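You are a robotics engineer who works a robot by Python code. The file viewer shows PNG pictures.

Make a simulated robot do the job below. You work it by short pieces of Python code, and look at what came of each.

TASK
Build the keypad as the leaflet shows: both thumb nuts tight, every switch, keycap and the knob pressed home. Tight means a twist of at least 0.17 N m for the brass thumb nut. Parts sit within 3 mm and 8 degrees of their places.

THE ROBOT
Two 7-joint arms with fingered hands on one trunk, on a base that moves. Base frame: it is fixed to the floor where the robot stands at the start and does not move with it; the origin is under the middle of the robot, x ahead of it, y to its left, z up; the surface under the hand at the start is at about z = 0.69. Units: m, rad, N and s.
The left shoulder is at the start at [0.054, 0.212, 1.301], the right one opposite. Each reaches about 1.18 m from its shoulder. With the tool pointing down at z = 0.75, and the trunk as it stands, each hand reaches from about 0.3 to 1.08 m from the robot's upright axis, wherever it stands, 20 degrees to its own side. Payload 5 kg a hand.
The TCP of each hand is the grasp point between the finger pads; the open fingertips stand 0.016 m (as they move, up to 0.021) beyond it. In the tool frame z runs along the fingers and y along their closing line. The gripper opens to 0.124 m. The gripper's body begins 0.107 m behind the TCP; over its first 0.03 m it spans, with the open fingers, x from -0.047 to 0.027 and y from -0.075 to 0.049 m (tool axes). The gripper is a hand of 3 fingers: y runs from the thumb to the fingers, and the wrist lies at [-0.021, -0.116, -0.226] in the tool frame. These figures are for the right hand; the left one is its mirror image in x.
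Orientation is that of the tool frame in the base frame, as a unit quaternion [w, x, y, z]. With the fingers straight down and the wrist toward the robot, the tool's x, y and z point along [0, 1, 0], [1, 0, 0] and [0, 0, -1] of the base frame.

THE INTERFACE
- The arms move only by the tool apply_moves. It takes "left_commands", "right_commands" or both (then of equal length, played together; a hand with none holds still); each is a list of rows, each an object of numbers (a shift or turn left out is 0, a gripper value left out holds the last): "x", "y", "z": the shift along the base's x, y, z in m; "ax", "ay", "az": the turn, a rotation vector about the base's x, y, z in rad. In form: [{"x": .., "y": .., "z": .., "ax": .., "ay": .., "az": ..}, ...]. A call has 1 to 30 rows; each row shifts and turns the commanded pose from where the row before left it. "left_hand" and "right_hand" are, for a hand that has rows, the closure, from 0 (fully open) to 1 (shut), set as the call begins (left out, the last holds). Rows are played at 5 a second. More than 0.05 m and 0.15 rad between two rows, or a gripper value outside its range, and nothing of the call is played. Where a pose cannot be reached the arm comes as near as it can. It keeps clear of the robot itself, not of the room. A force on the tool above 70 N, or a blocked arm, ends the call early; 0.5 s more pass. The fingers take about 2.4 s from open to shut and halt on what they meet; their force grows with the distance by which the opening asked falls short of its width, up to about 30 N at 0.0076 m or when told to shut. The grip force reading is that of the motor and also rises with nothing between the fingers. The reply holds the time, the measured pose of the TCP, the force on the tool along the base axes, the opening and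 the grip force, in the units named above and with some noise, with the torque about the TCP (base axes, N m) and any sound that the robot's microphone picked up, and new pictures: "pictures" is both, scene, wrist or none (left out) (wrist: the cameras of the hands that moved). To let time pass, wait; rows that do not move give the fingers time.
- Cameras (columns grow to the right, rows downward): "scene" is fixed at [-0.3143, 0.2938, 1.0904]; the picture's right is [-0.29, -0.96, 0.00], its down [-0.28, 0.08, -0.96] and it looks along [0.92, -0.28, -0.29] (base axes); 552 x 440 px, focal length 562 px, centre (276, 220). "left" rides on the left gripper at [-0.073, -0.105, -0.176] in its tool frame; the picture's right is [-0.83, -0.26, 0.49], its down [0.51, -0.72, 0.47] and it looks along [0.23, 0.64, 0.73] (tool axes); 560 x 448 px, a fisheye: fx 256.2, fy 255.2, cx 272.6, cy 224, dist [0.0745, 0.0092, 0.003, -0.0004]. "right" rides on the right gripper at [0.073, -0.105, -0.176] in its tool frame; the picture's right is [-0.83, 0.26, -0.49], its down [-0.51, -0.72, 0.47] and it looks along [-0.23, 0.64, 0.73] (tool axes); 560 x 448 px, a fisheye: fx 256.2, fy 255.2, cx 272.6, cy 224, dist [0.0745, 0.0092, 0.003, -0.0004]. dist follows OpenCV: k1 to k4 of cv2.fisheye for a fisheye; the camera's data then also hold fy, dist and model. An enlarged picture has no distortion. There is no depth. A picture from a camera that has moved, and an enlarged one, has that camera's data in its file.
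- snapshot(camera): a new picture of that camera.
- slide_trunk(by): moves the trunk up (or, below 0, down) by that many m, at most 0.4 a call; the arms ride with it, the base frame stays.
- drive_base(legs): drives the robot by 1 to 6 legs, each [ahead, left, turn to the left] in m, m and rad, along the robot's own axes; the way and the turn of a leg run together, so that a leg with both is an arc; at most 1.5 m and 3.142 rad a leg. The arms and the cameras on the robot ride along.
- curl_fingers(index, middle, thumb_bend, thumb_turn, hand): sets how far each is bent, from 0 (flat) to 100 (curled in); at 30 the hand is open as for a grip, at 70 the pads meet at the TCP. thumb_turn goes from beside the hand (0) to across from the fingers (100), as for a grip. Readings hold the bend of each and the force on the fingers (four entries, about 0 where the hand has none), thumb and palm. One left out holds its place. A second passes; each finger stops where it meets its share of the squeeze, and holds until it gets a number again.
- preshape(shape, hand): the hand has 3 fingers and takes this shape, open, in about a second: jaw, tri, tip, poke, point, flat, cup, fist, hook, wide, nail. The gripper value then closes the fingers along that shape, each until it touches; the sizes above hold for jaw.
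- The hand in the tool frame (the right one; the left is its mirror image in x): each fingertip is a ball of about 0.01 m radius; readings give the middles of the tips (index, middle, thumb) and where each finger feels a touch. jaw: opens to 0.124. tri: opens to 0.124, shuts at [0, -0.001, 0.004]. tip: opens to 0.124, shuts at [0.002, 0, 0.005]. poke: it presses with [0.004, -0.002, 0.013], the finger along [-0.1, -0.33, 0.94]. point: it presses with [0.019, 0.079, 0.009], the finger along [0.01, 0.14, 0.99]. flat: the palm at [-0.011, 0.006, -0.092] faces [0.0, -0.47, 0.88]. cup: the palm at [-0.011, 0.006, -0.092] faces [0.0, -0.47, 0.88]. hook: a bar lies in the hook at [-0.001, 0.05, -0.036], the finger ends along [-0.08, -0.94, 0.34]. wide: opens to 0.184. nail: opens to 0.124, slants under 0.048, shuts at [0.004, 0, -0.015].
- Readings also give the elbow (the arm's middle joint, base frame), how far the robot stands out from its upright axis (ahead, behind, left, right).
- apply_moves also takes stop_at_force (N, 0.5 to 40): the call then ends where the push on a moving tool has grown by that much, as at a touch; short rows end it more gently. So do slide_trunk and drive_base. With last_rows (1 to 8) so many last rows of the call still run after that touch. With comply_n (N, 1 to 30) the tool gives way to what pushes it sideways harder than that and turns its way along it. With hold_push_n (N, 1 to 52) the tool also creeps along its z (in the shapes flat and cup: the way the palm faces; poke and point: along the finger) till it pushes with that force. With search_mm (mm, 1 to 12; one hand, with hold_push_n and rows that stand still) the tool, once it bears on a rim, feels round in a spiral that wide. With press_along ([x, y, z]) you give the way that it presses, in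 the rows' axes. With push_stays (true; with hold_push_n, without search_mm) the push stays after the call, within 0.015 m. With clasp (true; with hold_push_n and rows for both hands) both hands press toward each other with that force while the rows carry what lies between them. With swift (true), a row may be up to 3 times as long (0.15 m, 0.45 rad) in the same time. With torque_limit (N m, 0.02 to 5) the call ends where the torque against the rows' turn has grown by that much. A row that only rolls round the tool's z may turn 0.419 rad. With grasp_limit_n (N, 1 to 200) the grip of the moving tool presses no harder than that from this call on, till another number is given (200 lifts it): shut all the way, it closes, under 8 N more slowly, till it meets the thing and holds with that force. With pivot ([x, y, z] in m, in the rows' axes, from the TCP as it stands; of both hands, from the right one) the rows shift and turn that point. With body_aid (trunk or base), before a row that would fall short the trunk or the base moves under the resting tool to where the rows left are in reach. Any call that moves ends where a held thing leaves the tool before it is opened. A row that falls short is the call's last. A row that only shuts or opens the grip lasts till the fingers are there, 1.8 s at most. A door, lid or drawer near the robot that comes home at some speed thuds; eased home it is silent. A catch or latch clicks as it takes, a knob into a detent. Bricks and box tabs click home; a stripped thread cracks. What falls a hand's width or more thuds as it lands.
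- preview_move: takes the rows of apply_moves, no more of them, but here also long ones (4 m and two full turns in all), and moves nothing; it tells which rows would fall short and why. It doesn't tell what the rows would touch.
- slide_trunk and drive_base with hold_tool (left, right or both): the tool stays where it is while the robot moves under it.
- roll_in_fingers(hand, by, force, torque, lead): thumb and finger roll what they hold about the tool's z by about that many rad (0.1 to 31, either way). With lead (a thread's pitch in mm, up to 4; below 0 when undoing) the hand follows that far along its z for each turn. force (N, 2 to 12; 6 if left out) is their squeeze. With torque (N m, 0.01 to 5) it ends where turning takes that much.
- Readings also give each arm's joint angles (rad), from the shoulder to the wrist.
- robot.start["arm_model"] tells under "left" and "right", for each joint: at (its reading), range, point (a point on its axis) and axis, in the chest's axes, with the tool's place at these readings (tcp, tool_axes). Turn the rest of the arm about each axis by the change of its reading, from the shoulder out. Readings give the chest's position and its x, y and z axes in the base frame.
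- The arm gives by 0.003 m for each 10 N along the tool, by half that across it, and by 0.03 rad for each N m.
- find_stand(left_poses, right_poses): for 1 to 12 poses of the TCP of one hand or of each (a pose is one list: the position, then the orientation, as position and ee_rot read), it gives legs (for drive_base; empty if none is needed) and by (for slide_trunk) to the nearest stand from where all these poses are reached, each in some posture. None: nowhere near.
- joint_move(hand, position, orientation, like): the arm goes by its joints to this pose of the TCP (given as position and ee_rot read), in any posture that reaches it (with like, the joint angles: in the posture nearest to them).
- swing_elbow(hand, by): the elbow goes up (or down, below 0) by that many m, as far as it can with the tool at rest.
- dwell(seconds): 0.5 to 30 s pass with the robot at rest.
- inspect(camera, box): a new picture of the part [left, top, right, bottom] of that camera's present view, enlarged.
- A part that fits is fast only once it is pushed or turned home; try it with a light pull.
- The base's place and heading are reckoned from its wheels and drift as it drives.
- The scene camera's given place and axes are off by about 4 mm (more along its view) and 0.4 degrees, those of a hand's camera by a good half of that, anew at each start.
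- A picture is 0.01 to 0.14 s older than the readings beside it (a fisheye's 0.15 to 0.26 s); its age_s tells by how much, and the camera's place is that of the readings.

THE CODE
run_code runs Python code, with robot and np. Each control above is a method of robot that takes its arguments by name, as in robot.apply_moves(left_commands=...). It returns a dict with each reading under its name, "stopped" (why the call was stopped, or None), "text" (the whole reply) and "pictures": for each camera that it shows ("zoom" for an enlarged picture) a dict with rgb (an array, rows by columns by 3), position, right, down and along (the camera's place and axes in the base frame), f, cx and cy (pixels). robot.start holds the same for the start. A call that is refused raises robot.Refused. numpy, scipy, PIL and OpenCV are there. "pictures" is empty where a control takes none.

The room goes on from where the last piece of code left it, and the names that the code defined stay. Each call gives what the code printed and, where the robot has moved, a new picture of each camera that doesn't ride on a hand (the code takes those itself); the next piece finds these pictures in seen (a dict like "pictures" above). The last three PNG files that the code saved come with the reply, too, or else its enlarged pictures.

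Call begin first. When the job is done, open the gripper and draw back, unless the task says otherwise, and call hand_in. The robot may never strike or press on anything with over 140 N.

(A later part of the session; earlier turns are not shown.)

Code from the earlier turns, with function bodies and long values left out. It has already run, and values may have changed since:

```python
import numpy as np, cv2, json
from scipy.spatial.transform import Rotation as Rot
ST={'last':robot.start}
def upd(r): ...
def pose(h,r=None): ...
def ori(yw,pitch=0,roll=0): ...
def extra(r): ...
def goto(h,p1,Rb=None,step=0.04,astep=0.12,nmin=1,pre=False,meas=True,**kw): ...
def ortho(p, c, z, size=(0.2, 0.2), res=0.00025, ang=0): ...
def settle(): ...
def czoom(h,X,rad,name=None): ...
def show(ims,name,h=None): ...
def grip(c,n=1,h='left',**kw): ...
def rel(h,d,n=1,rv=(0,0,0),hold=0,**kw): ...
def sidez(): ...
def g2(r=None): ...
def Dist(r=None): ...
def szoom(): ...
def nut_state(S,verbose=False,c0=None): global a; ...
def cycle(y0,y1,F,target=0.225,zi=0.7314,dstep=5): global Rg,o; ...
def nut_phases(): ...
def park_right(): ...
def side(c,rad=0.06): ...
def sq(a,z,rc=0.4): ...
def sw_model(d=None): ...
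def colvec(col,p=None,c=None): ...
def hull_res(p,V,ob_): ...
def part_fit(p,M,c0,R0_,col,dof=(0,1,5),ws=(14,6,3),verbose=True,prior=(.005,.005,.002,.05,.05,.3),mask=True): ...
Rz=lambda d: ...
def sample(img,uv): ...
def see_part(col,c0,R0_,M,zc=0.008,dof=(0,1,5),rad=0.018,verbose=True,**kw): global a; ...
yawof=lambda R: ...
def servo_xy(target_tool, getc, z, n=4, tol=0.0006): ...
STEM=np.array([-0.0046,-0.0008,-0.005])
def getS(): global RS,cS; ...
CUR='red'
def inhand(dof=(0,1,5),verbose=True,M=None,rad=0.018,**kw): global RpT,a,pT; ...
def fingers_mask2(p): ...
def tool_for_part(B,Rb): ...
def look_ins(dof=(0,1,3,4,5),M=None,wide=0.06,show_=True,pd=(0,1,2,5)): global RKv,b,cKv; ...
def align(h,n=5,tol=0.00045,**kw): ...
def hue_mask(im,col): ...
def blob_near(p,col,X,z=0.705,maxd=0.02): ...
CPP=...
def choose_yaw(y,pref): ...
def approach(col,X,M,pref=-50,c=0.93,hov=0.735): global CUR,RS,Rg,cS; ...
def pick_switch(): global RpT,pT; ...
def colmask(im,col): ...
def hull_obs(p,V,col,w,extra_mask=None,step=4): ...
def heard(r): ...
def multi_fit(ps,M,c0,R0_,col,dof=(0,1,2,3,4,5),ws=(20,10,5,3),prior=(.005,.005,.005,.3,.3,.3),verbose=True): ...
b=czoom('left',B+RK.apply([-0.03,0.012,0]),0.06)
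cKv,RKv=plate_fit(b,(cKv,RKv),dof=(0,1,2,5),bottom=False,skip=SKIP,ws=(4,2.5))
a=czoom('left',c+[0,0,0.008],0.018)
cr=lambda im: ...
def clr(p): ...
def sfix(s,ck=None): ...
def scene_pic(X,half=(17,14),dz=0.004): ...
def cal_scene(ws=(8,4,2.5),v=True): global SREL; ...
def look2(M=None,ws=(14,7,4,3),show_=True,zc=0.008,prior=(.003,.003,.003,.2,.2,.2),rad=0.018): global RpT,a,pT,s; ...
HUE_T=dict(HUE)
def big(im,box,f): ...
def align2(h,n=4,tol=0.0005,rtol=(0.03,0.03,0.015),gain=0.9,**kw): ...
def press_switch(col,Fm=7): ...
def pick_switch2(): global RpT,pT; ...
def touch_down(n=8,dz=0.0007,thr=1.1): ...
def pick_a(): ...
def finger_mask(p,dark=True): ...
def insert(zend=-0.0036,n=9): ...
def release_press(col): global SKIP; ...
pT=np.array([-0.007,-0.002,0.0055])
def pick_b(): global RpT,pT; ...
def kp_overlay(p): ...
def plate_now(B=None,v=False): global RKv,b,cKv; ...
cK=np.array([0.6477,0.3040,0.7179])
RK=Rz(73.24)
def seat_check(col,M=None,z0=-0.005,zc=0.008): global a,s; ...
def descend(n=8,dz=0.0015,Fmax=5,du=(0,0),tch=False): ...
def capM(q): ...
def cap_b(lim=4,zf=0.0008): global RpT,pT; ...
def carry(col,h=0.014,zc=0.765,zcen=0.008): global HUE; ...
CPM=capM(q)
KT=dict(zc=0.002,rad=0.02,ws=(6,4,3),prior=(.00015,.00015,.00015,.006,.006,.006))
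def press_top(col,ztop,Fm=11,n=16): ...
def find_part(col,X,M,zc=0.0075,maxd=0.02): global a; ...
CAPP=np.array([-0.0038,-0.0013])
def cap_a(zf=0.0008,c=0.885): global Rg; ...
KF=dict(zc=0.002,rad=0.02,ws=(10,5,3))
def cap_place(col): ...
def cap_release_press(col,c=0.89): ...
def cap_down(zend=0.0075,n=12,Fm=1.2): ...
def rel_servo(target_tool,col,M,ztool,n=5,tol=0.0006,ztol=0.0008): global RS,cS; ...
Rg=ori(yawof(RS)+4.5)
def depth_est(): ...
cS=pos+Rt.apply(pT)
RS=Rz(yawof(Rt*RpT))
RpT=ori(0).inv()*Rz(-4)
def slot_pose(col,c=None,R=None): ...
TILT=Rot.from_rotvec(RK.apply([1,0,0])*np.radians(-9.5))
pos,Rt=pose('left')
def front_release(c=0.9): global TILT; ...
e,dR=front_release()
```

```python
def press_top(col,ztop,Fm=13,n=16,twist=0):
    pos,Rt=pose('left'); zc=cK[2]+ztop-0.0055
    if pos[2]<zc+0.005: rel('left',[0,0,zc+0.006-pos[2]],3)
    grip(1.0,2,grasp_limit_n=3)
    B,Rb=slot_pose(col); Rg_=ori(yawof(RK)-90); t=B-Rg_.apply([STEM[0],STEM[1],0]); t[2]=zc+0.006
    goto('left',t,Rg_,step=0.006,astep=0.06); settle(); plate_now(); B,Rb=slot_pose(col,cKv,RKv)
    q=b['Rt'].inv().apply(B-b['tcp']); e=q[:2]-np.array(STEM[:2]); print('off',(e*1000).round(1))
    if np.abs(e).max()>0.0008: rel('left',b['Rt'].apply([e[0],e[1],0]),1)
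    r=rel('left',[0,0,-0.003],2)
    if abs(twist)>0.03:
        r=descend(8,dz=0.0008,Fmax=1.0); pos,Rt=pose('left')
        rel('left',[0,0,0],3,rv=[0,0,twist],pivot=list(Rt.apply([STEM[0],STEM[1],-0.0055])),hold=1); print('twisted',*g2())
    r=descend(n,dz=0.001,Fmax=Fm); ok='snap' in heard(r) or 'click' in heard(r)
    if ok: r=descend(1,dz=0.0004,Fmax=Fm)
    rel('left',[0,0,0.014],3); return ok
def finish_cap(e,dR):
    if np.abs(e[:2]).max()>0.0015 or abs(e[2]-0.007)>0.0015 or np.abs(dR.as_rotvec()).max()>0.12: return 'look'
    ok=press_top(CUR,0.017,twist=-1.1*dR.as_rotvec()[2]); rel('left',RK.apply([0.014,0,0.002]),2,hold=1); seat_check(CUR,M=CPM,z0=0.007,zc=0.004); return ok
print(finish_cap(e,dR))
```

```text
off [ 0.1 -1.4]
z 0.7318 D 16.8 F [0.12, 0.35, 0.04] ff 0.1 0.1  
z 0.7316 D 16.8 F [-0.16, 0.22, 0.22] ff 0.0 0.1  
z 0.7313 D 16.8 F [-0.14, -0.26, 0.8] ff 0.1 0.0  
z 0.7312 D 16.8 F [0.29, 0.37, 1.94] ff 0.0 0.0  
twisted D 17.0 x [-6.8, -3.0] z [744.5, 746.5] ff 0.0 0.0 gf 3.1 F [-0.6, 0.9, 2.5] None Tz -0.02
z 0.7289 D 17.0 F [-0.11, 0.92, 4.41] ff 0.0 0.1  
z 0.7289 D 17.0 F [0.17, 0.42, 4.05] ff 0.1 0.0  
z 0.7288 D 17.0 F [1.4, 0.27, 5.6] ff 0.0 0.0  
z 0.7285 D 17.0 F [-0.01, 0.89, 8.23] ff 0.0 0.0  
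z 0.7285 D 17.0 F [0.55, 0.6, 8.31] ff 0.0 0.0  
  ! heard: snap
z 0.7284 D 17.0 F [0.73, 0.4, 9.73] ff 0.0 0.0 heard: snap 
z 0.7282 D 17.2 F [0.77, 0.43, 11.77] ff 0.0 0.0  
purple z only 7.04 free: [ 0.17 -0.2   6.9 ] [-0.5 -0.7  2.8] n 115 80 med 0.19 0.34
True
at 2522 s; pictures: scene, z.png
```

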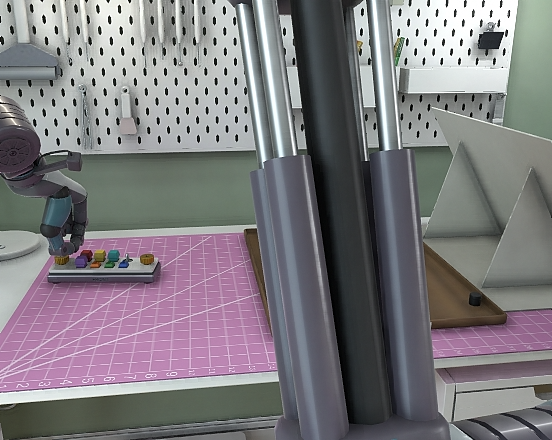

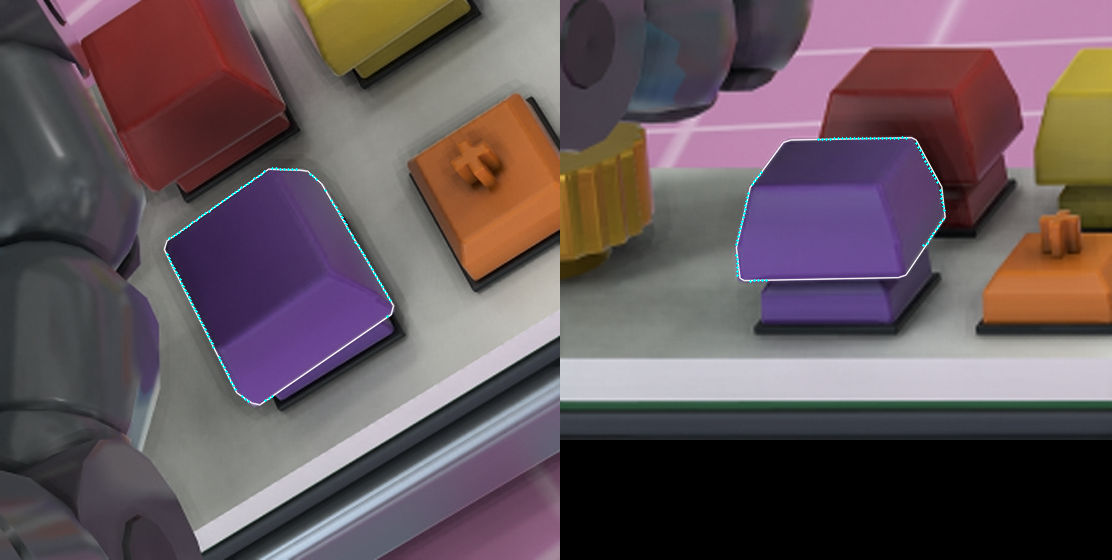

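```python
HUE=HUE_T
ok=approach('orange',np.array(CPP['orange'])-[0.003,0.001],CPM,pref=-45,c=0.885); print(cS,yawof(RS),ST['last']['left_elbow']); w=czoom('left',cS,0.08); show([a['dbg'],w],'y.png')
def cap_a(zf=0.0008,c=0.885):
    global Rg
    Rg=ori(yawof(RS)+4.5); t=cS-Rg.apply([*CAPP,0]); t[2]=0.707
    grip(c,1,grasp_limit_n=200)
    r=goto('left',t+[0,0,0.014],Rg,step=0.012,astep=0.09); goto('left',t,Rg,step=0.005,stop_at_force=3); print(*g2())
    rel_servo(CAPP,CUR,CPM,0.0075,n=3); return rel_servo(CAPP,CUR,CPM,zf,n=5,tol=0.0009,ztol=0.0006)
if ok and a['n']>80:
    e=cap_a(zf=0.0008); print(*g2())
    if np.abs(e).max()<0.0015: cap_b(lim=3,zf=0.0008+e[2]); print('depth',depth_est())
```

```text
orange n 141 med 0.03 c [ 0.4817 -0.0712  0.697 ] ypr [67.7  0.   0. ] tool [-20.6   1.1  36.7]
[ 0.4817 -0.0712  0.697 ] -22.291270867947304 [0.4092, 0.483, 0.99]
D 35.6 x [-5.3, -3.1] z [721.5, 723.7] ff 0.1 0.0 gf 0.0 F [0.8, 1.4, -0.1] None Tz 0.02
  e [-1.5  0.2  2.6] n 99 med 0.05 yaw -22.1 [-0.09, -0.21, -0.33]
  e [-0.6 -0.1 -1.9] n 96 med 0.26 yaw -22.0 [0.03, -0.42, 0.6]
  e [ 0.5 -0.1 -0.7] n 93 med 0.24 yaw -22.0 [0.24, -0.14, -0.48]
  e [ 0.5 -0.1  6. ] n 92 med 0.20 yaw -22.0 [-0.36, -0.17, 0.29]
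  e [-0.4 -0.4  2.2] n 96 med 0.19 yaw -22.3 [-0.03, -0.26, -0.62]
  e [ 0.4  0.1 -0.8] n 98 med 0.22 yaw -22.2 [-0.09, 0.1, -0.06]
  e [ 0.3  0.1 -0.8] n 98 med 0.24 yaw -22.3 [-0.06, -0.05, -0.27]
  e [-0.8 -0.   0. ] n 100 med 0.22 yaw -22.3 [-0.26, 0.21, -0.19]
D 35.6 x [-5.3, -3.1] z [712.3, 714.5] ff 0.0 0.0 gf 0.1 F [-0.1, 0.6, 0.2] [-0.26, 0.21, -0.19] Tz 0.01
D 30.9 x [-5.0, -2.2] z [712.0, 714.3] ff 2.5 2.5 gf 2.9 F [0.0, 0.5, 1.1] [0.45, -0.22, 1.01] Tz 0.02 [[0.0015, 0.0078, -0.0061], None, [0.0037, -0.0078, -0.0051]]
D 31.4 x [-5.0, -2.9] z [714.2, 716.6] ff 2.8 2.8 gf 3.0 F [-1.1, -0.3, -0.5] None Tz -0.01 [[0.0009, 0.0081, -0.0063], None, [0.0018, -0.0086, -0.0054]]
orange n 82 med 0.23 c [ 0.4805 -0.071   0.7003] ypr [-23.   -0.2   0. ] tool [-4.8 -1.5  0.8]
orange n 84 med 0.18 c [ 0.4807 -0.071   0.7003] ypr [-23.6  -2.2   0.6] tool [-4.8 -1.3  0.8]
orange n 81 med 0.19 c [ 0.4805 -0.0706  0.7092] ypr [-23.2  -1.9   0.4] tool [-4.8 -1.4  0.8]
moved in hand [-0.03 -0.04 -0.  ] D 31.4
depth 0.002474029118133635
at 2542 s; pictures: scene, y.png, z.png
```

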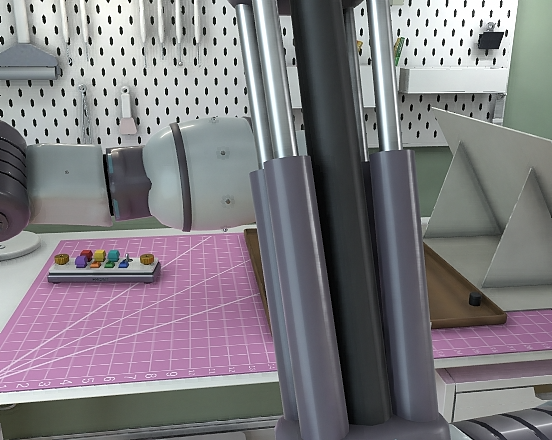

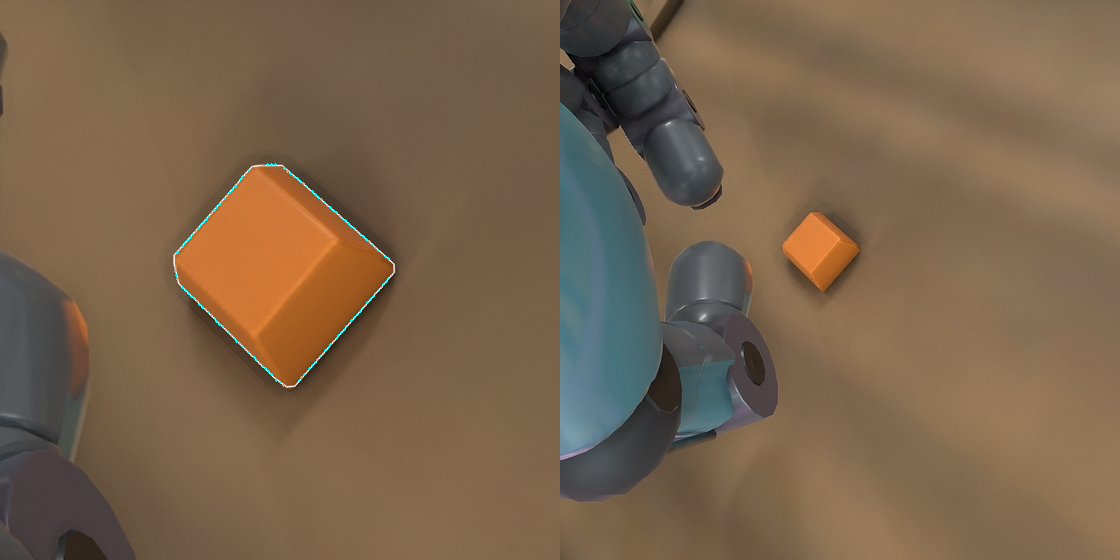

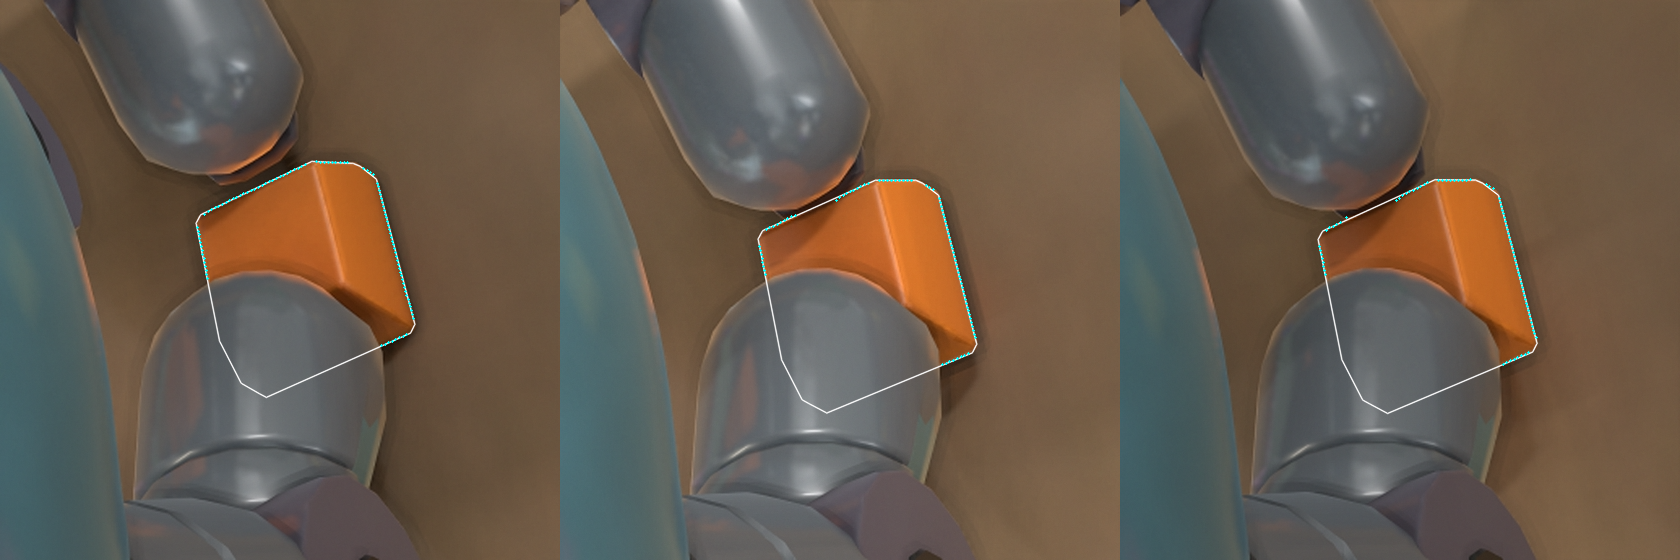

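```python
def front_place(tilt=7,zend=0.0086):
    global TILT,RpT
    RpT=ori(0).inv()*Rz(yawof(ori(0)*RpT))
    TILT=Rot.from_rotvec(RK.apply([1,0,0])*np.radians(-tilt))
    carry(CUR,h=0.022,zc=0.757,zcen=0.002); d=align2(0.021,n=3,tol=0.001,rtol=(0.025,0.035,0.015),**KF)
    if np.abs(d).max()>0.003: return 'off'
    rel('left',d*[.8,.8,0]+[0,0,d[2]-0.008],4); k=cap_down(zend=zend,Fm=0.9); print(ST['last'].get('left_touch'),ST['last']['left_finger forces']); return k
print(front_place(7))
```

```text
hand ypr [-11.6  -7.   -0.6]
D 31.4 x [-5.0, -2.9] z [771.4, 769.9] ff 2.8 2.8 gf 2.6 F [0.0, -0.1, -0.1] None Tz -0.02 [0.2939, 0.75, 1.0736]
orange n 71 med 0.36 c [0.6377 0.3207 0.7551] ypr [-14.4  -5.9  -1.2] tool [-4.8 -1.9  0.7]
orange uvz [ 1.08 -3.37 21.57] rot [-0.2 -2.6 -1.5] n 77 59 med 0.39 0.50 pT [-4.5 -1.   1.7] kp [0.6486 0.3044 0.7183] 73.29 F [0.02, 0.04, 0.23] D 31.4
orange uvz [ 1.19 -3.36 21.6 ] rot [ 0.1 -2.9 -1.5] n 72 60 med 0.42 0.49 pT [-4.5 -1.1  1.7] kp [0.6485 0.3043 0.7183] 73.26 F [0.42, 0.09, -0.09] D 31.4
orange uvz [ 1.21 -3.39 21.62] rot [ 0.1 -2.9 -1.4] n 77 60 med 0.43 0.46 pT [-4.5 -1.   1.7] kp [0.6486 0.3043 0.7183] 73.25 F [0.13, 0.04, -0.09] D 31.4
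orange uvz [-1.15 -0.09 20.43] rot [ 0.7  0.3 -0.7] n 69 62 med 0.35 0.71 pT [-4.5 -1.1  1.8] kp [0.6479 0.3041 0.7176] 73.24 F [-0.32, -0.29, 0.11] D 31.4
orange uvz [-0.17  0.01 21.62] rot [-0.5 -0.1 -1.3] n 76 59 med 0.54 0.71 pT [-4.6 -1.2  1.6] kp [0.6476 0.304  0.7177] 73.26 F [0.03, 0.25, -0.23] D 31.4
orange uvz [-0.2   0.67 11.84] rot [-0.4 -0.1 -1.4] n 52 59 med 0.27 0.43 pT [-4.5 -0.9  1.9] kp [0.6476 0.3042 0.7179] 73.27 F [-0.42, -0.24, 0.2] D 31.4
    [0.2, -0.2, -0.9] 
orange uvz [-0.07 -0.31 10.56] rot [-0.3 -0.2 -1.5] n 57 57 med 0.24 0.33 pT [-4.5 -0.9  1.8] kp [0.6482 0.3033 0.7186] 73.26 F [0.41, 0.16, 0.03] D 31.4
    [-1.2, -0.4, -0.2] 
orange uvz [-0.1  -0.09  9.16] rot [-0.3 -0.1 -1.5] n 63 52 med 0.24 0.43 pT [-4.5 -0.9  1.8] kp [0.6478 0.303  0.7187] 73.27 F [0.49, -0.02, 0.09] D 31.4
    [0.6, -0.7, 0.6] 
orange uvz [-0.23 -0.07  7.52] rot [-0.9  0.3  0.2] n 69 48 med 0.13 0.25 pT [-4.7 -0.5  1.8] kp [0.6476 0.3038 0.7177] 73.27 F [0.28, -0.3, 0.38] D 30.2
[[0.001, 0.0078, -0.0065], None, [0.0021, -0.0066, -0.0051]] [2.9, 0.0, 0.1, 0.0, 2.5, 0.0]
low
at 2558 s; pictures: scene, z.png
```

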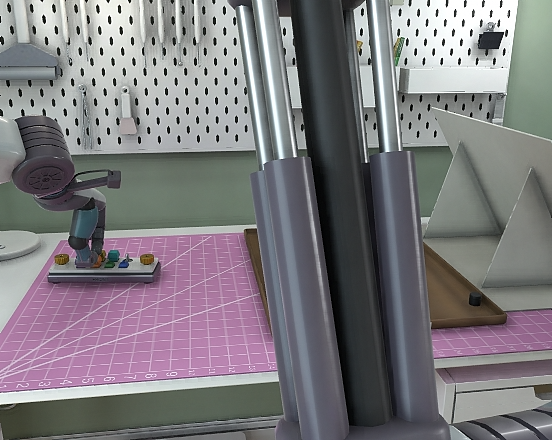

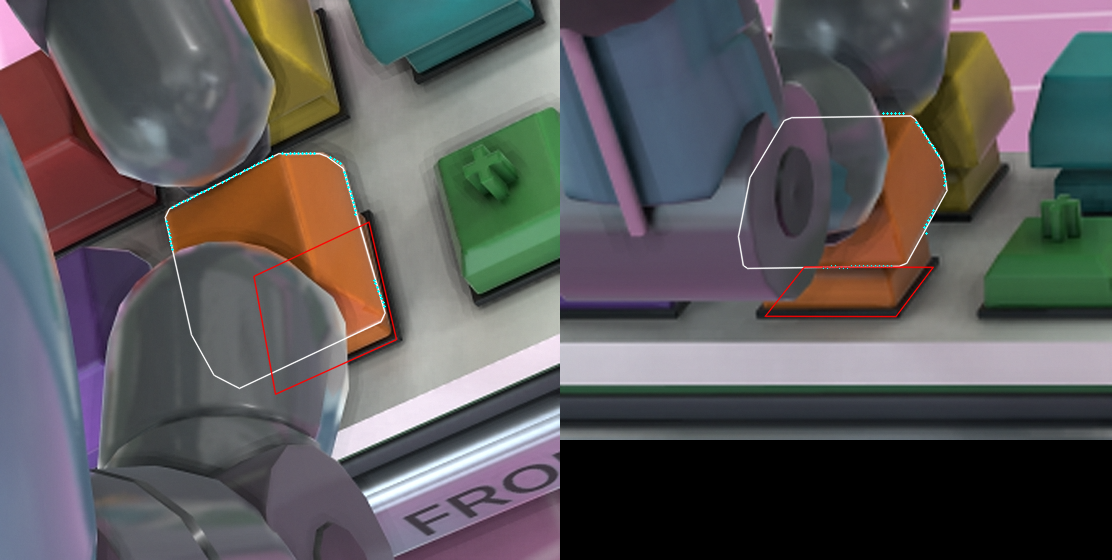

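```python
e,dR=front_release(); print(finish_cap(e,dR))
```

```text
D 32.3 x [-5.0, -2.7] z [743.8, 742.5] ff 0.4 0.0 gf 0.2 F [0.6, 0.0, -0.3] [1.17, 0.01, 0.87] Tz -0.01 [[0.0014, 0.009, -0.0051], None, None]
D 35.4 x [-5.1, -2.6] z [744.3, 742.9] ff 0.0 0.0 gf 0.2 F [0.0, 0.1, -0.5] [-0.06, 0.15, -0.08] Tz -0.01 None
D 35.4 x [-5.1, -2.6] z [748.7, 747.3] ff 0.0 0.0 gf 0.1 F [-0.4, 0.4, 0.1] None Tz 0.0 None
orange z only 6.80 free: [ 0.01 -0.1   6.76] [-0.3 -0.9  3.4] n 119 122 med 0.23 0.26
off [-1.4  0. ]
z 0.7312 D 17.3 F [-0.18, 0.36, -0.03] ff 0.1 0.1  
z 0.7312 D 17.3 F [-0.42, -0.27, -0.18] ff 0.1 0.0  
z 0.7298 D 17.3 F [0.14, 0.0, 0.47] ff 0.1 0.0  
z 0.7298 D 17.3 F [-0.21, -0.16, 0.64] ff 0.0 0.0  
z 0.7303 D 17.0 F [0.47, -0.23, 3.19] ff 0.1 0.0  
twisted D 17.0 x [-7.0, -2.9] z [745.0, 746.4] ff 0.0 0.1 gf 2.9 F [-0.3, 0.7, 4.4] None Tz -0.01
z 0.7301 D 17.0 F [0.17, -0.01, 4.35] ff 0.0 0.0  
z 0.7300 D 17.0 F [1.4, -0.21, 6.58] ff 0.1 0.0  
z 0.7299 D 17.0 F [1.27, 0.17, 7.4] ff 10.5 0.1  
  ! heard: snap
z 0.7297 D 17.0 F [1.17, 0.29, 9.95] ff 11.0 0.0 heard: snap 
z 0.7297 D 17.0 F [0.81, 0.21, 9.67] ff 11.0 0.1  
orange z only 7.01 free: [-0.   -0.09  7.02] [-0.3 -1.   2.4] n 115 123 med 0.22 0.47
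True
at 2578 s; pictures: scene, z.png
```

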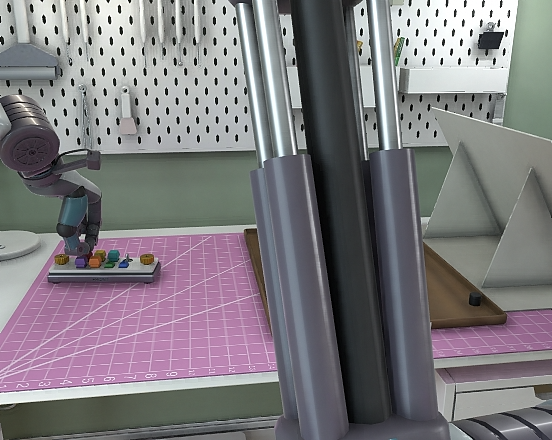

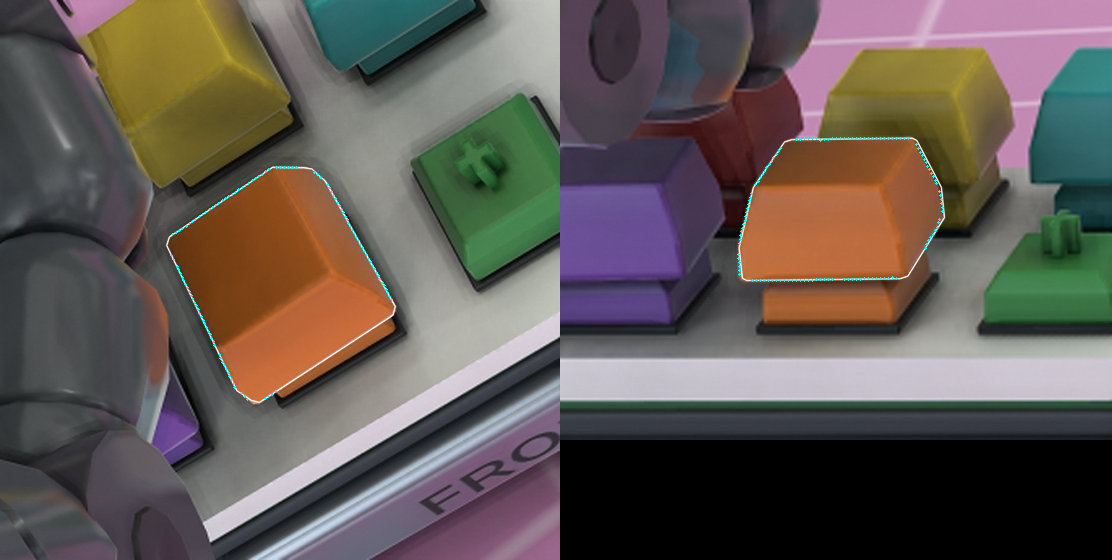

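```python
HUE=HUE_T
ok=approach('green',np.array(CPP['green'])-[0.005,0.0],CPM,pref=-40,c=0.885); print(cS,yawof(RS),ST['last']['left_elbow']); w=czoom('left',cS,0.08); o=ortho(w,cS,0.707,size=(0.12,0.12),res=0.00025); show([a['dbg'],w,o],'y.png')
```

```text
green n 145 med 0.23 c [0.3616 0.0043 0.697 ] ypr [-24.9   0.    0. ] tool [-16.5  -8.9  38.3]
[0.3616 0.0043 0.697 ] -24.889480819774516 [0.3559, 0.5414, 0.9569]
at 2585 s; pictures: scene, y.png
```

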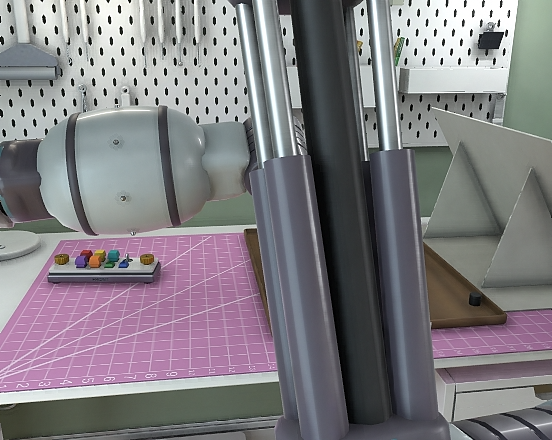

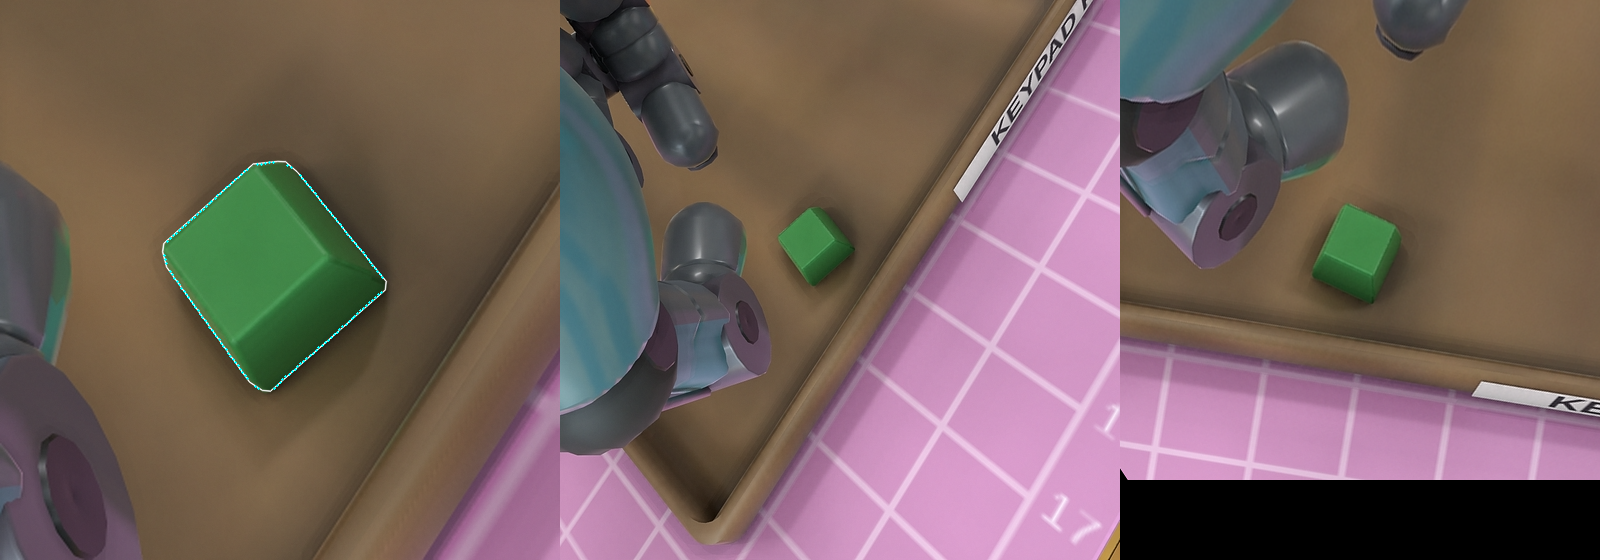

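```python
RS=Rz(yawof(RS)-90); Rg=ori(yawof(RS)+4.5); t=cS-Rg.apply([*CAPP,0]); t[2]=0.698
goto('left',t,Rg,step=0.01,astep=0.09,pre=True); print(ST['last']['left_joint angles'],robot.start['arm_model']['left']['range'])
```

```text
every row is in reach
left fingertips at the last pose, as now bent (base frame): [[0.356, -0.013, 0.712], [0.38, 0.001, 0.754], [0.371, 0.019, 0.714]]
[1.091, 0.365, -1.656, 2.101, 0.133, -1.319, 1.091] [[-1.15192, 2.96706], [-0.40143, 2.56563], [-2.56563, 2.56563], [0.03491, 2.51327], [-2.86234, 2.86234], [-2.00713, 2.00713], [-3.00197, 3.00197]]
at 2585 s; pictures: scene
```

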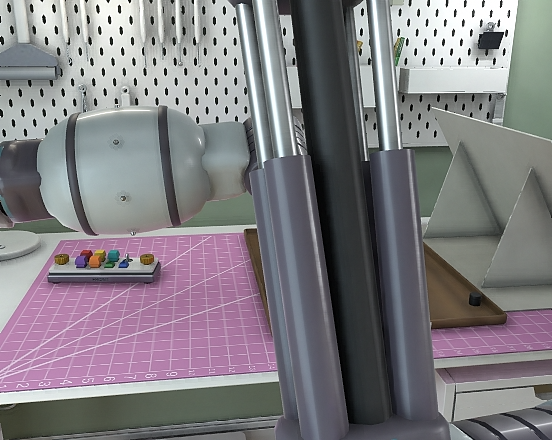

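```python
r=goto('left',np.r_[t[:2],0.735],ori(-75),step=0.01,astep=0.08); print(r['left_elbow'],r['left_joint angles'],r['left_wrist_force'])
r=goto('left',np.r_[t[:2],0.728],Rg,step=0.01,astep=0.08); print(r['left_elbow'],r['left_joint angles'],r['left_wrist_force'])
if r['left_elbow'][2]>0.87:
    settle(); cS,RS=see_part(CUR,cS,RS,CPM,ws=(22,12,6,3))
    e=cap_a(zf=0.0006); print(*g2())
    if np.abs(e).max()<0.0015: cap_b(lim=3,zf=0.0006+e[2]); print('depth',depth_est())
```

```text
[0.4206, 0.5516, 1.03] [1.314, 0.384, -1.805, 2.054, 0.473, -0.904, 0.614] [-0.5, -0.1, -0.4]
[0.5072, 0.4849, 1.1636] [1.681, 0.227, -2.122, 1.902, 1.178, -0.473, -0.122] [1.1, -0.7, 1.0]
green n 103 med 0.24 c [0.3635 0.0039 0.697 ] ypr [-114.9    0.     0. ] tool [-2.8 -1.8 29.3]
D 36.3 x [-5.3, -2.0] z [722.9, 726.1] ff 0.1 0.1 gf 0.1 F [0.7, 0.4, -0.9] None Tz -0.01
  e [-0.5  0.4  4.4] n 96 med 0.24 yaw -115.0 [0.19, 0.05, 0.17]
  e [-0.8  0.3 -1.5] n 98 med 0.22 yaw -115.0 [-0.06, -0.12, 0.25]
  e [-0.8  0.4 -0.5] n 98 med 0.24 yaw -114.9 [-0.27, 0.24, -0.06]
  e [-0.8  0.3  6.4] n 97 med 0.22 yaw -114.9 [-0.09, 0.15, 0.13]
  e [ 0.6 -1.6  0.1] n 95 med 0.20 yaw -115.0 [0.01, 0.1, -0.04]
  e [-0.4 -0.4  0.3] n 99 med 0.35 yaw -115.0 [0.21, 0.07, -0.11]
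D 36.3 x [-5.3, -2.0] z [712.5, 715.7] ff 0.0 0.0 gf 0.0 F [-0.5, 0.7, -0.5] [0.21, 0.07, -0.11] Tz 0.01
D 31.4 x [-5.6, -2.7] z [712.4, 714.3] ff 3.1 3.4 gf 3.2 F [0.1, -0.3, 1.5] [0.28, -0.09, 0.86] Tz -0.02 [[-0.0006, 0.0089, -0.0052], None, [0.0029, -0.0082, -0.0062]]
D 31.4 x [-5.6, -2.7] z [717.9, 719.8] ff 3.0 3.0 gf 3.1 F [0.0, 0.3, -0.7] None Tz -0.02 [[0.0002, 0.008, -0.0047], None, [0.0026, -0.0075, -0.0048]]
green n 91 med 0.18 c [0.362  0.0051 0.7025] ypr [-116.     0.4    0.1] tool [-4.7 -1.7  0.9]
green n 90 med 0.17 c [0.3619 0.0052 0.7025] ypr [-115.9    0.3   -0.1] tool [-4.7 -1.7  0.9]
green n 94 med 0.21 c [0.3611 0.0055 0.7112] ypr [-116.1    0.3   -0.2] tool [-4.7 -1.7  0.9]
moved in hand [-0.04 -0.01 -0.  ] D 31.4
depth 0.0026058516152045624
at 2600 s; pictures: scene, z.png
```

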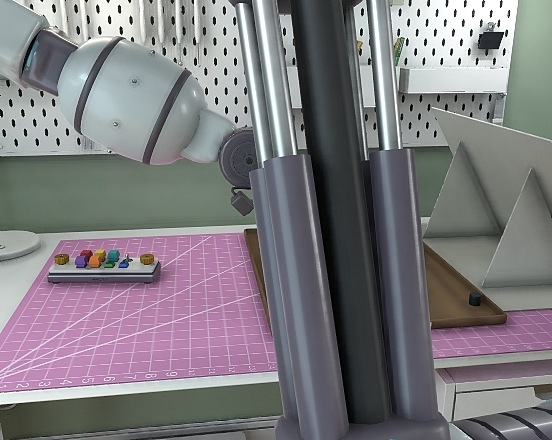

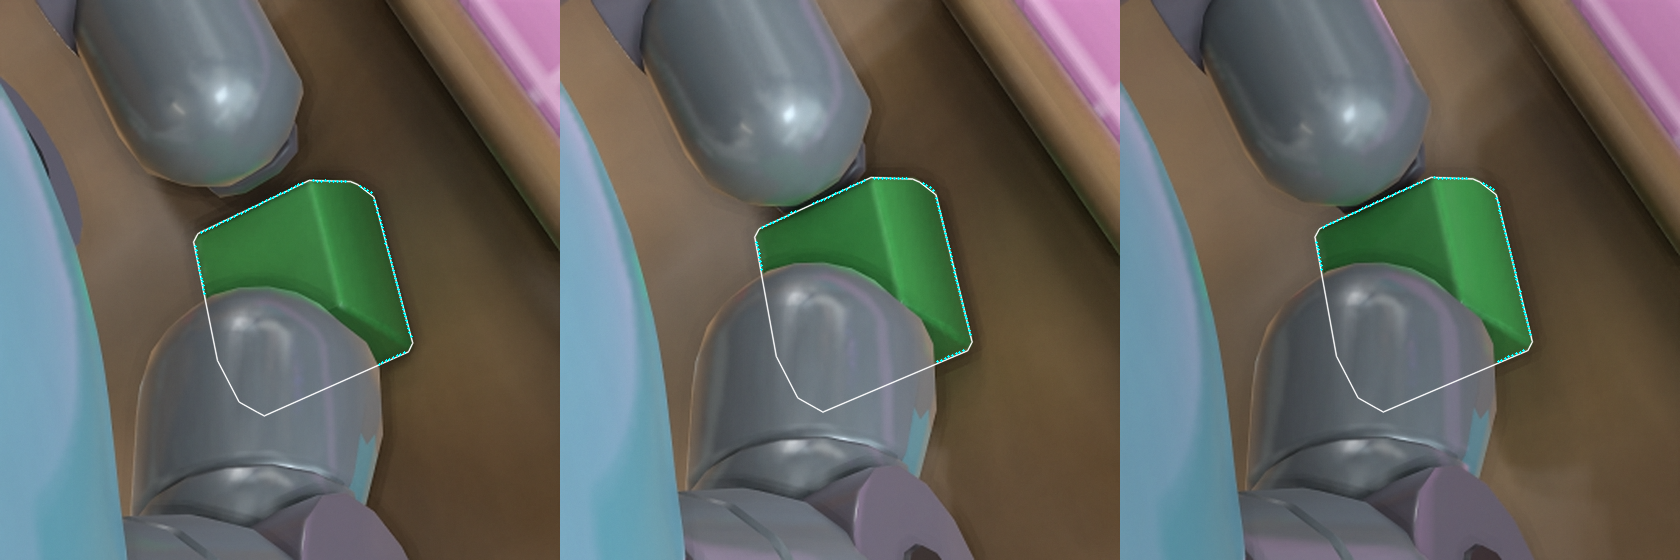

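```python
pos,Rt=pose('left'); rel('left',[0.01,0,0.735-pos[2]],3); pos,Rt=pose('left')
r=goto('left',pos+[0.03,0,0.005],ori(-45),step=0.01,astep=0.07); print(r['left_elbow'],r['left_joint angles'],*g2())
if r['left_elbow'][2]>1.05: r=upd(robot.swing_elbow(hand='left',by=0.99-r['left_elbow'][2])); print(r['left_elbow'],r['left_joint angles'])
settle(); inhand(M=CPM,dof=(0,1,5),rad=0.02); print(*g2())
```

```text
[0.3786, 0.5433, 0.9737] [1.159, 0.363, -1.66, 2.059, 0.216, -1.23, 1.023] D 31.4 x [-5.6, -2.7] z [754.3, 755.8] ff 2.7 2.7 gf 2.4 F [-0.1, 0.4, 0.2] None Tz 0.02
green n 87 med 0.27 c [0.4019 0.0013 0.7388] ypr [-50.3  -0.2  -0.1] tool [-4.8 -1.8  0.9]
D 31.4 x [-5.6, -2.7] z [754.0, 755.6] ff 2.7 2.7 gf 2.8 F [-0.1, 0.6, 0.6] [0.29, -0.08, 0.29] Tz 0.0
at 2606 s; pictures: scene, 4439_zoom.png
```

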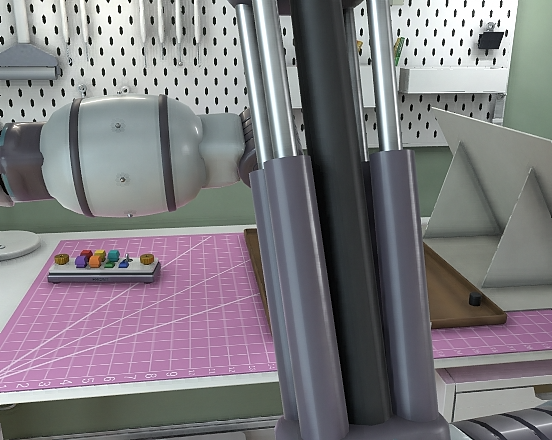

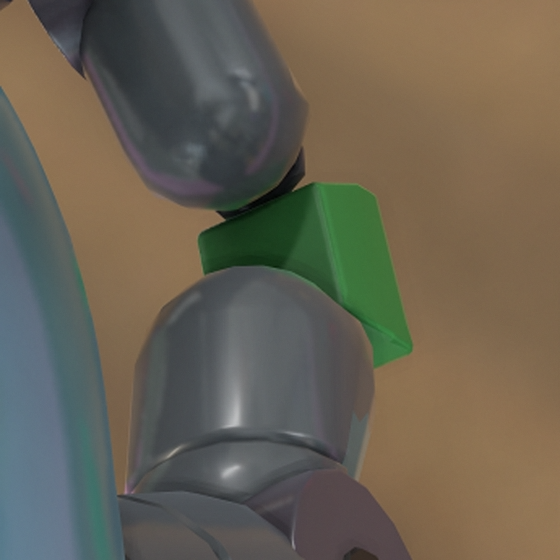

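```python
print(front_place(5,zend=0.0084))
```

```text
hand ypr [-11.3  -5.   -0.5]
D 30.3 x [-5.6, -3.5] z [772.8, 771.6] ff 2.5 2.6 gf 3.2 F [-0.9, -0.8, -0.7] None Tz -0.02 [0.3089, 0.7383, 1.0691]
green n 79 med 0.37 c [0.6315 0.2991 0.7556] ypr [-11.4   5.8   4.4] tool [-4.4 -2.8  0.8]
green uvz [-1.23 -1.91 19.92] rot [ -3.5 -11.8  -5.2] n 77 64 med 0.64 0.84 pT [-4.1 -1.1  2. ] kp [0.6476 0.3039 0.7176] 73.38 F [-0.08, 0.22, -0.31] D 30.3
green uvz [-1.4  -2.19 19.62] rot [ -5.1 -11.3  -5. ] n 73 66 med 0.38 0.49 pT [-4.1 -0.8  2.4] kp [0.6477 0.3039 0.7177] 73.36 F [-0.22, 0.18, 0.32] D 30.3
green uvz [-1.42 -1.79 20.  ] rot [ -3.5 -12.   -4.8] n 78 64 med 0.49 0.55 pT [-4.2 -1.1  2. ] kp [0.6477 0.3038 0.7177] 73.36 F [-0.41, -0.23, -0.28] D 30.3
green uvz [-1.13  0.43 20.31] rot [-3.7  0.5 -2.3] n 72 49 med 0.48 0.51 pT [-4.3 -1.1  2.1] kp [0.6472 0.3035 0.7178] 73.27 F [0.69, 0.2, 0.1] D 30.3
green uvz [ 0.93 -1.03 21.5 ] rot [ 1.6 -0.4  1.1] n 70 43 med 0.42 0.27 pT [-4.3 -1.2  2.1] kp [0.6488 0.3035 0.7172] 73.28 F [-0.11, 0.22, 0.39] D 30.3
green uvz [ 0.2   0.04 12.42] rot [0.8 0.6 1.1] n 62 33 med 0.23 0.72 pT [-4.2 -1.1  2.2] kp [0.6469 0.303  0.7179] 73.33 F [0.03, -0.3, -0.22] D 30.3
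    [-0.5, 1.1, -0.9] 
green uvz [ 0.28 -0.14 11.3 ] rot [ 0.8 -0.2  1.2] n 60 33 med 0.24 0.31 pT [-4.2 -0.9  2.5] kp [0.6473 0.3042 0.7179] 73.29 F [0.57, -0.26, 0.12] D 30.3
    [-0.8, 1.0, 0.0] 
green uvz [ 0.19  0.26 10.06] rot [ 0.8 -0.2  1.4] n 58 28 med 0.21 0.48 pT [-4.2 -0.8  2.5] kp [0.6479 0.3037 0.7182] 73.28 F [0.27, 0.26, 0.37] D 30.3
    [0.4, 0.0, -0.9] 
green uvz [0.13 0.08 7.93] rot [ 0.8 -0.1  1.5] n 58 27 med 0.16 0.38 pT [-4.2 -0.8  2.6] kp [0.6476 0.3043 0.7176] 73.29 F [0.18, 0.22, 0.17] D 30.3
[[0.0002, 0.0086, -0.0069], None, [0.0014, -0.0075, -0.006]] [2.7, 0.1, 0.0, 0.0, 2.4, 0.1]
low
at 2623 s; pictures: scene, z.png
```

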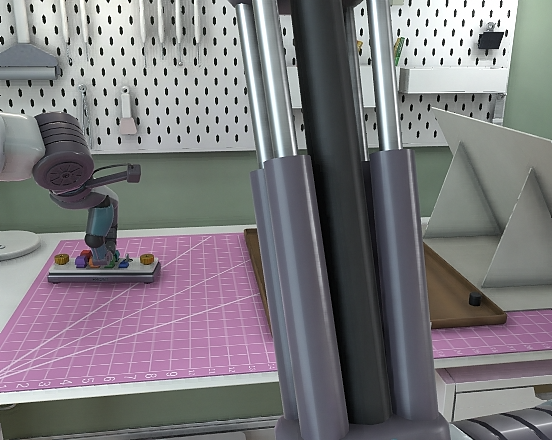

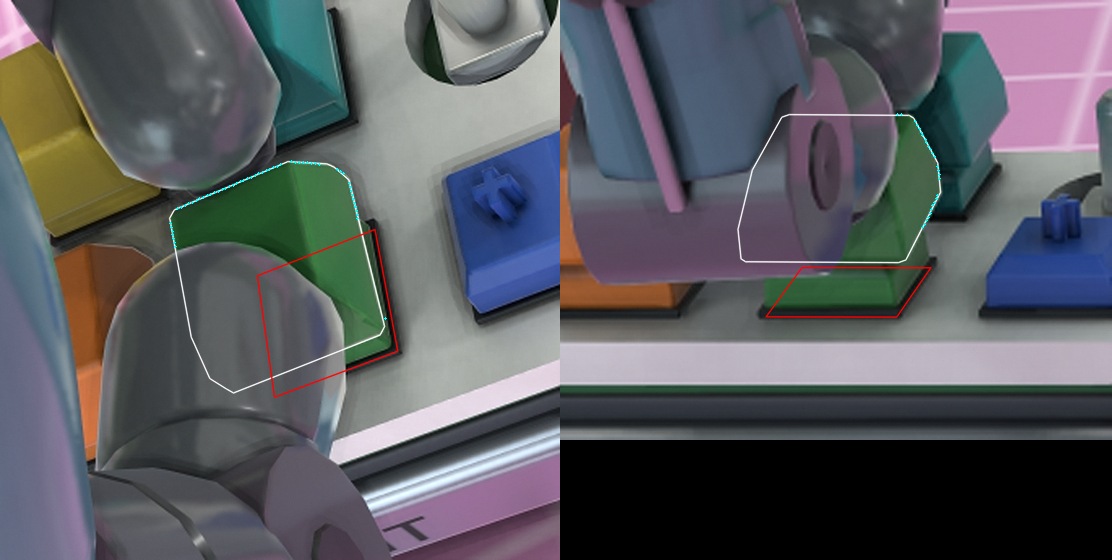

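```python
def front_release(c=0.89,fw=0.0002):
    global TILT
    f=RK.apply([0,fw,0]); rows=[dict(x=f[0],y=f[1],z=0.0003),{},{}]
    r=upd(robot.apply_moves(left_commands=rows,left_hand=c,grasp_limit_n=5)); extra(r); print(*g2(),r.get('left_touch'))
    if Dist()<0.0325: r=grip(c-0.012,2); print(*g2(),r.get('left_touch'))
    r=rel('left',[0,0,0.004],2,hold=1); print(*g2(),r.get('left_touch')); r=rel('left',[0,0,0.012],3); TILT=Rot.identity()
    pos,Rt=pose('left'); goto('left',pos+RK.apply([0.013,0,0.0]),ori(yawof(RK)-85),step=0.005,astep=0.05)
    return seat_check(CUR,M=CPM,z0=0.007,zc=0.004)
e,dR=front_release(); print(finish_cap(e,dR))
```

```text
D 34.6 x [-4.9, -3.2] z [743.8, 742.9] ff 0.3 0.1 gf 0.1 F [0.2, 0.1, 0.0] [-0.22, 0.2, -0.26] Tz -0.03 None
D 36.1 x [-4.9, -2.8] z [748.8, 747.8] ff 0.1 0.1 gf 0.1 F [-0.3, 0.6, 0.3] None Tz -0.02 None
green z only 6.88 free: [0.21 0.16 6.91] [-0.2 -1.1  3. ] n 119 81 med 0.22 0.23
off [ 1.2 -1.7]
z 0.7316 D 17.6 F [-0.23, -0.39, -0.46] ff 0.0 0.0  
z 0.7317 D 17.6 F [-0.15, -0.12, -0.36] ff 0.0 0.0  
z 0.7323 D 15.9 F [0.05, -0.31, 0.9] ff 0.1 0.0  
z 0.7319 D 16.6 F [0.45, -0.19, 3.56] ff 0.1 0.1  
twisted D 16.6 x [-7.0, -4.1] z [744.8, 744.6] ff 0.0 0.2 gf 2.8 F [0.6, 0.3, 3.5] None Tz 0.0
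z 0.7291 D 16.6 F [0.45, 0.96, 4.44] ff 0.0 0.0  
z 0.7289 D 16.5 F [0.71, 1.46, 6.69] ff 0.0 0.1  
z 0.7289 D 16.6 F [1.54, 1.5, 6.78] ff 0.0 0.1  
  ! heard: snap
z 0.7300 D 16.6 F [0.85, 1.02, 8.12] ff 0.1 0.1 heard: snap 
z 0.7300 D 16.6 F [0.23, 1.59, 8.52] ff 0.1 0.0  
green z only 7.15 free: [ 0.05 -0.14  7.05] [-0.2 -1.2  1.7] n 116 86 med 0.21 0.26
True
at 2641 s; pictures: scene, z.png
```

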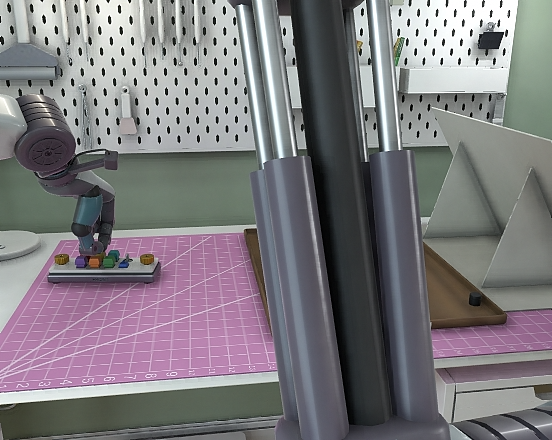

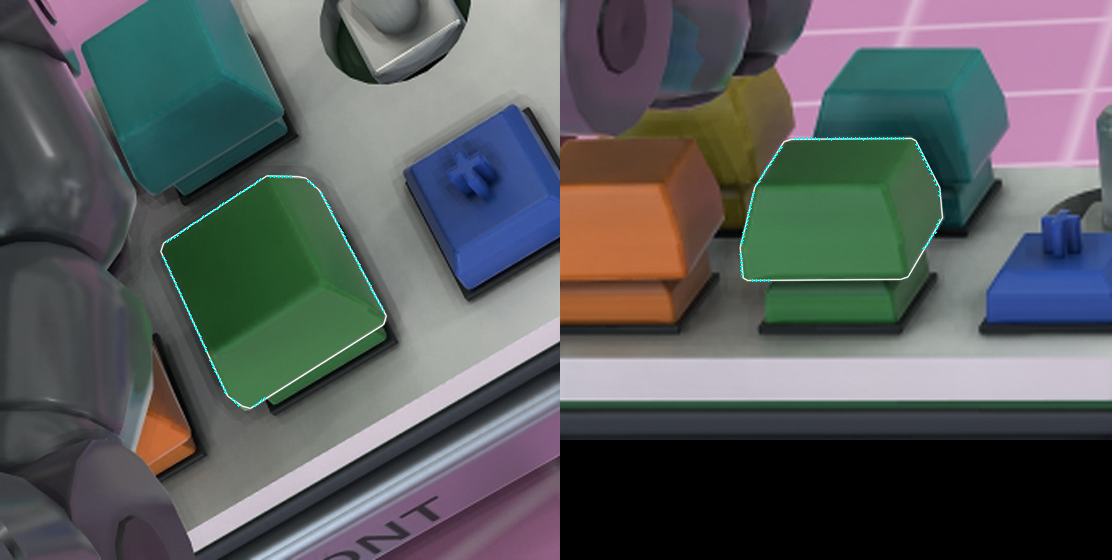

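```python
HUE=HUE_T
ok=approach('blue',np.array(CPP['blue'])-[0.0,0.001],CPM,pref=-35,c=0.885); print(cS,yawof(RS),ST['last']['left_elbow']); w=czoom('left',cS,0.08); o=ortho(w,cS,0.707,size=(0.12,0.12),res=0.00025); show([a['dbg'],w,o],'y.png')
```

```text
blue n 142 med 0.24 c [ 0.6218 -0.0239  0.697 ] ypr [32.  0.  0.] tool [-19.1  -0.2  39.2]
[ 0.6218 -0.0239  0.697 ] -57.981616047240294 [0.4391, 0.5026, 1.031]
at 2648 s; pictures: scene, y.png
```

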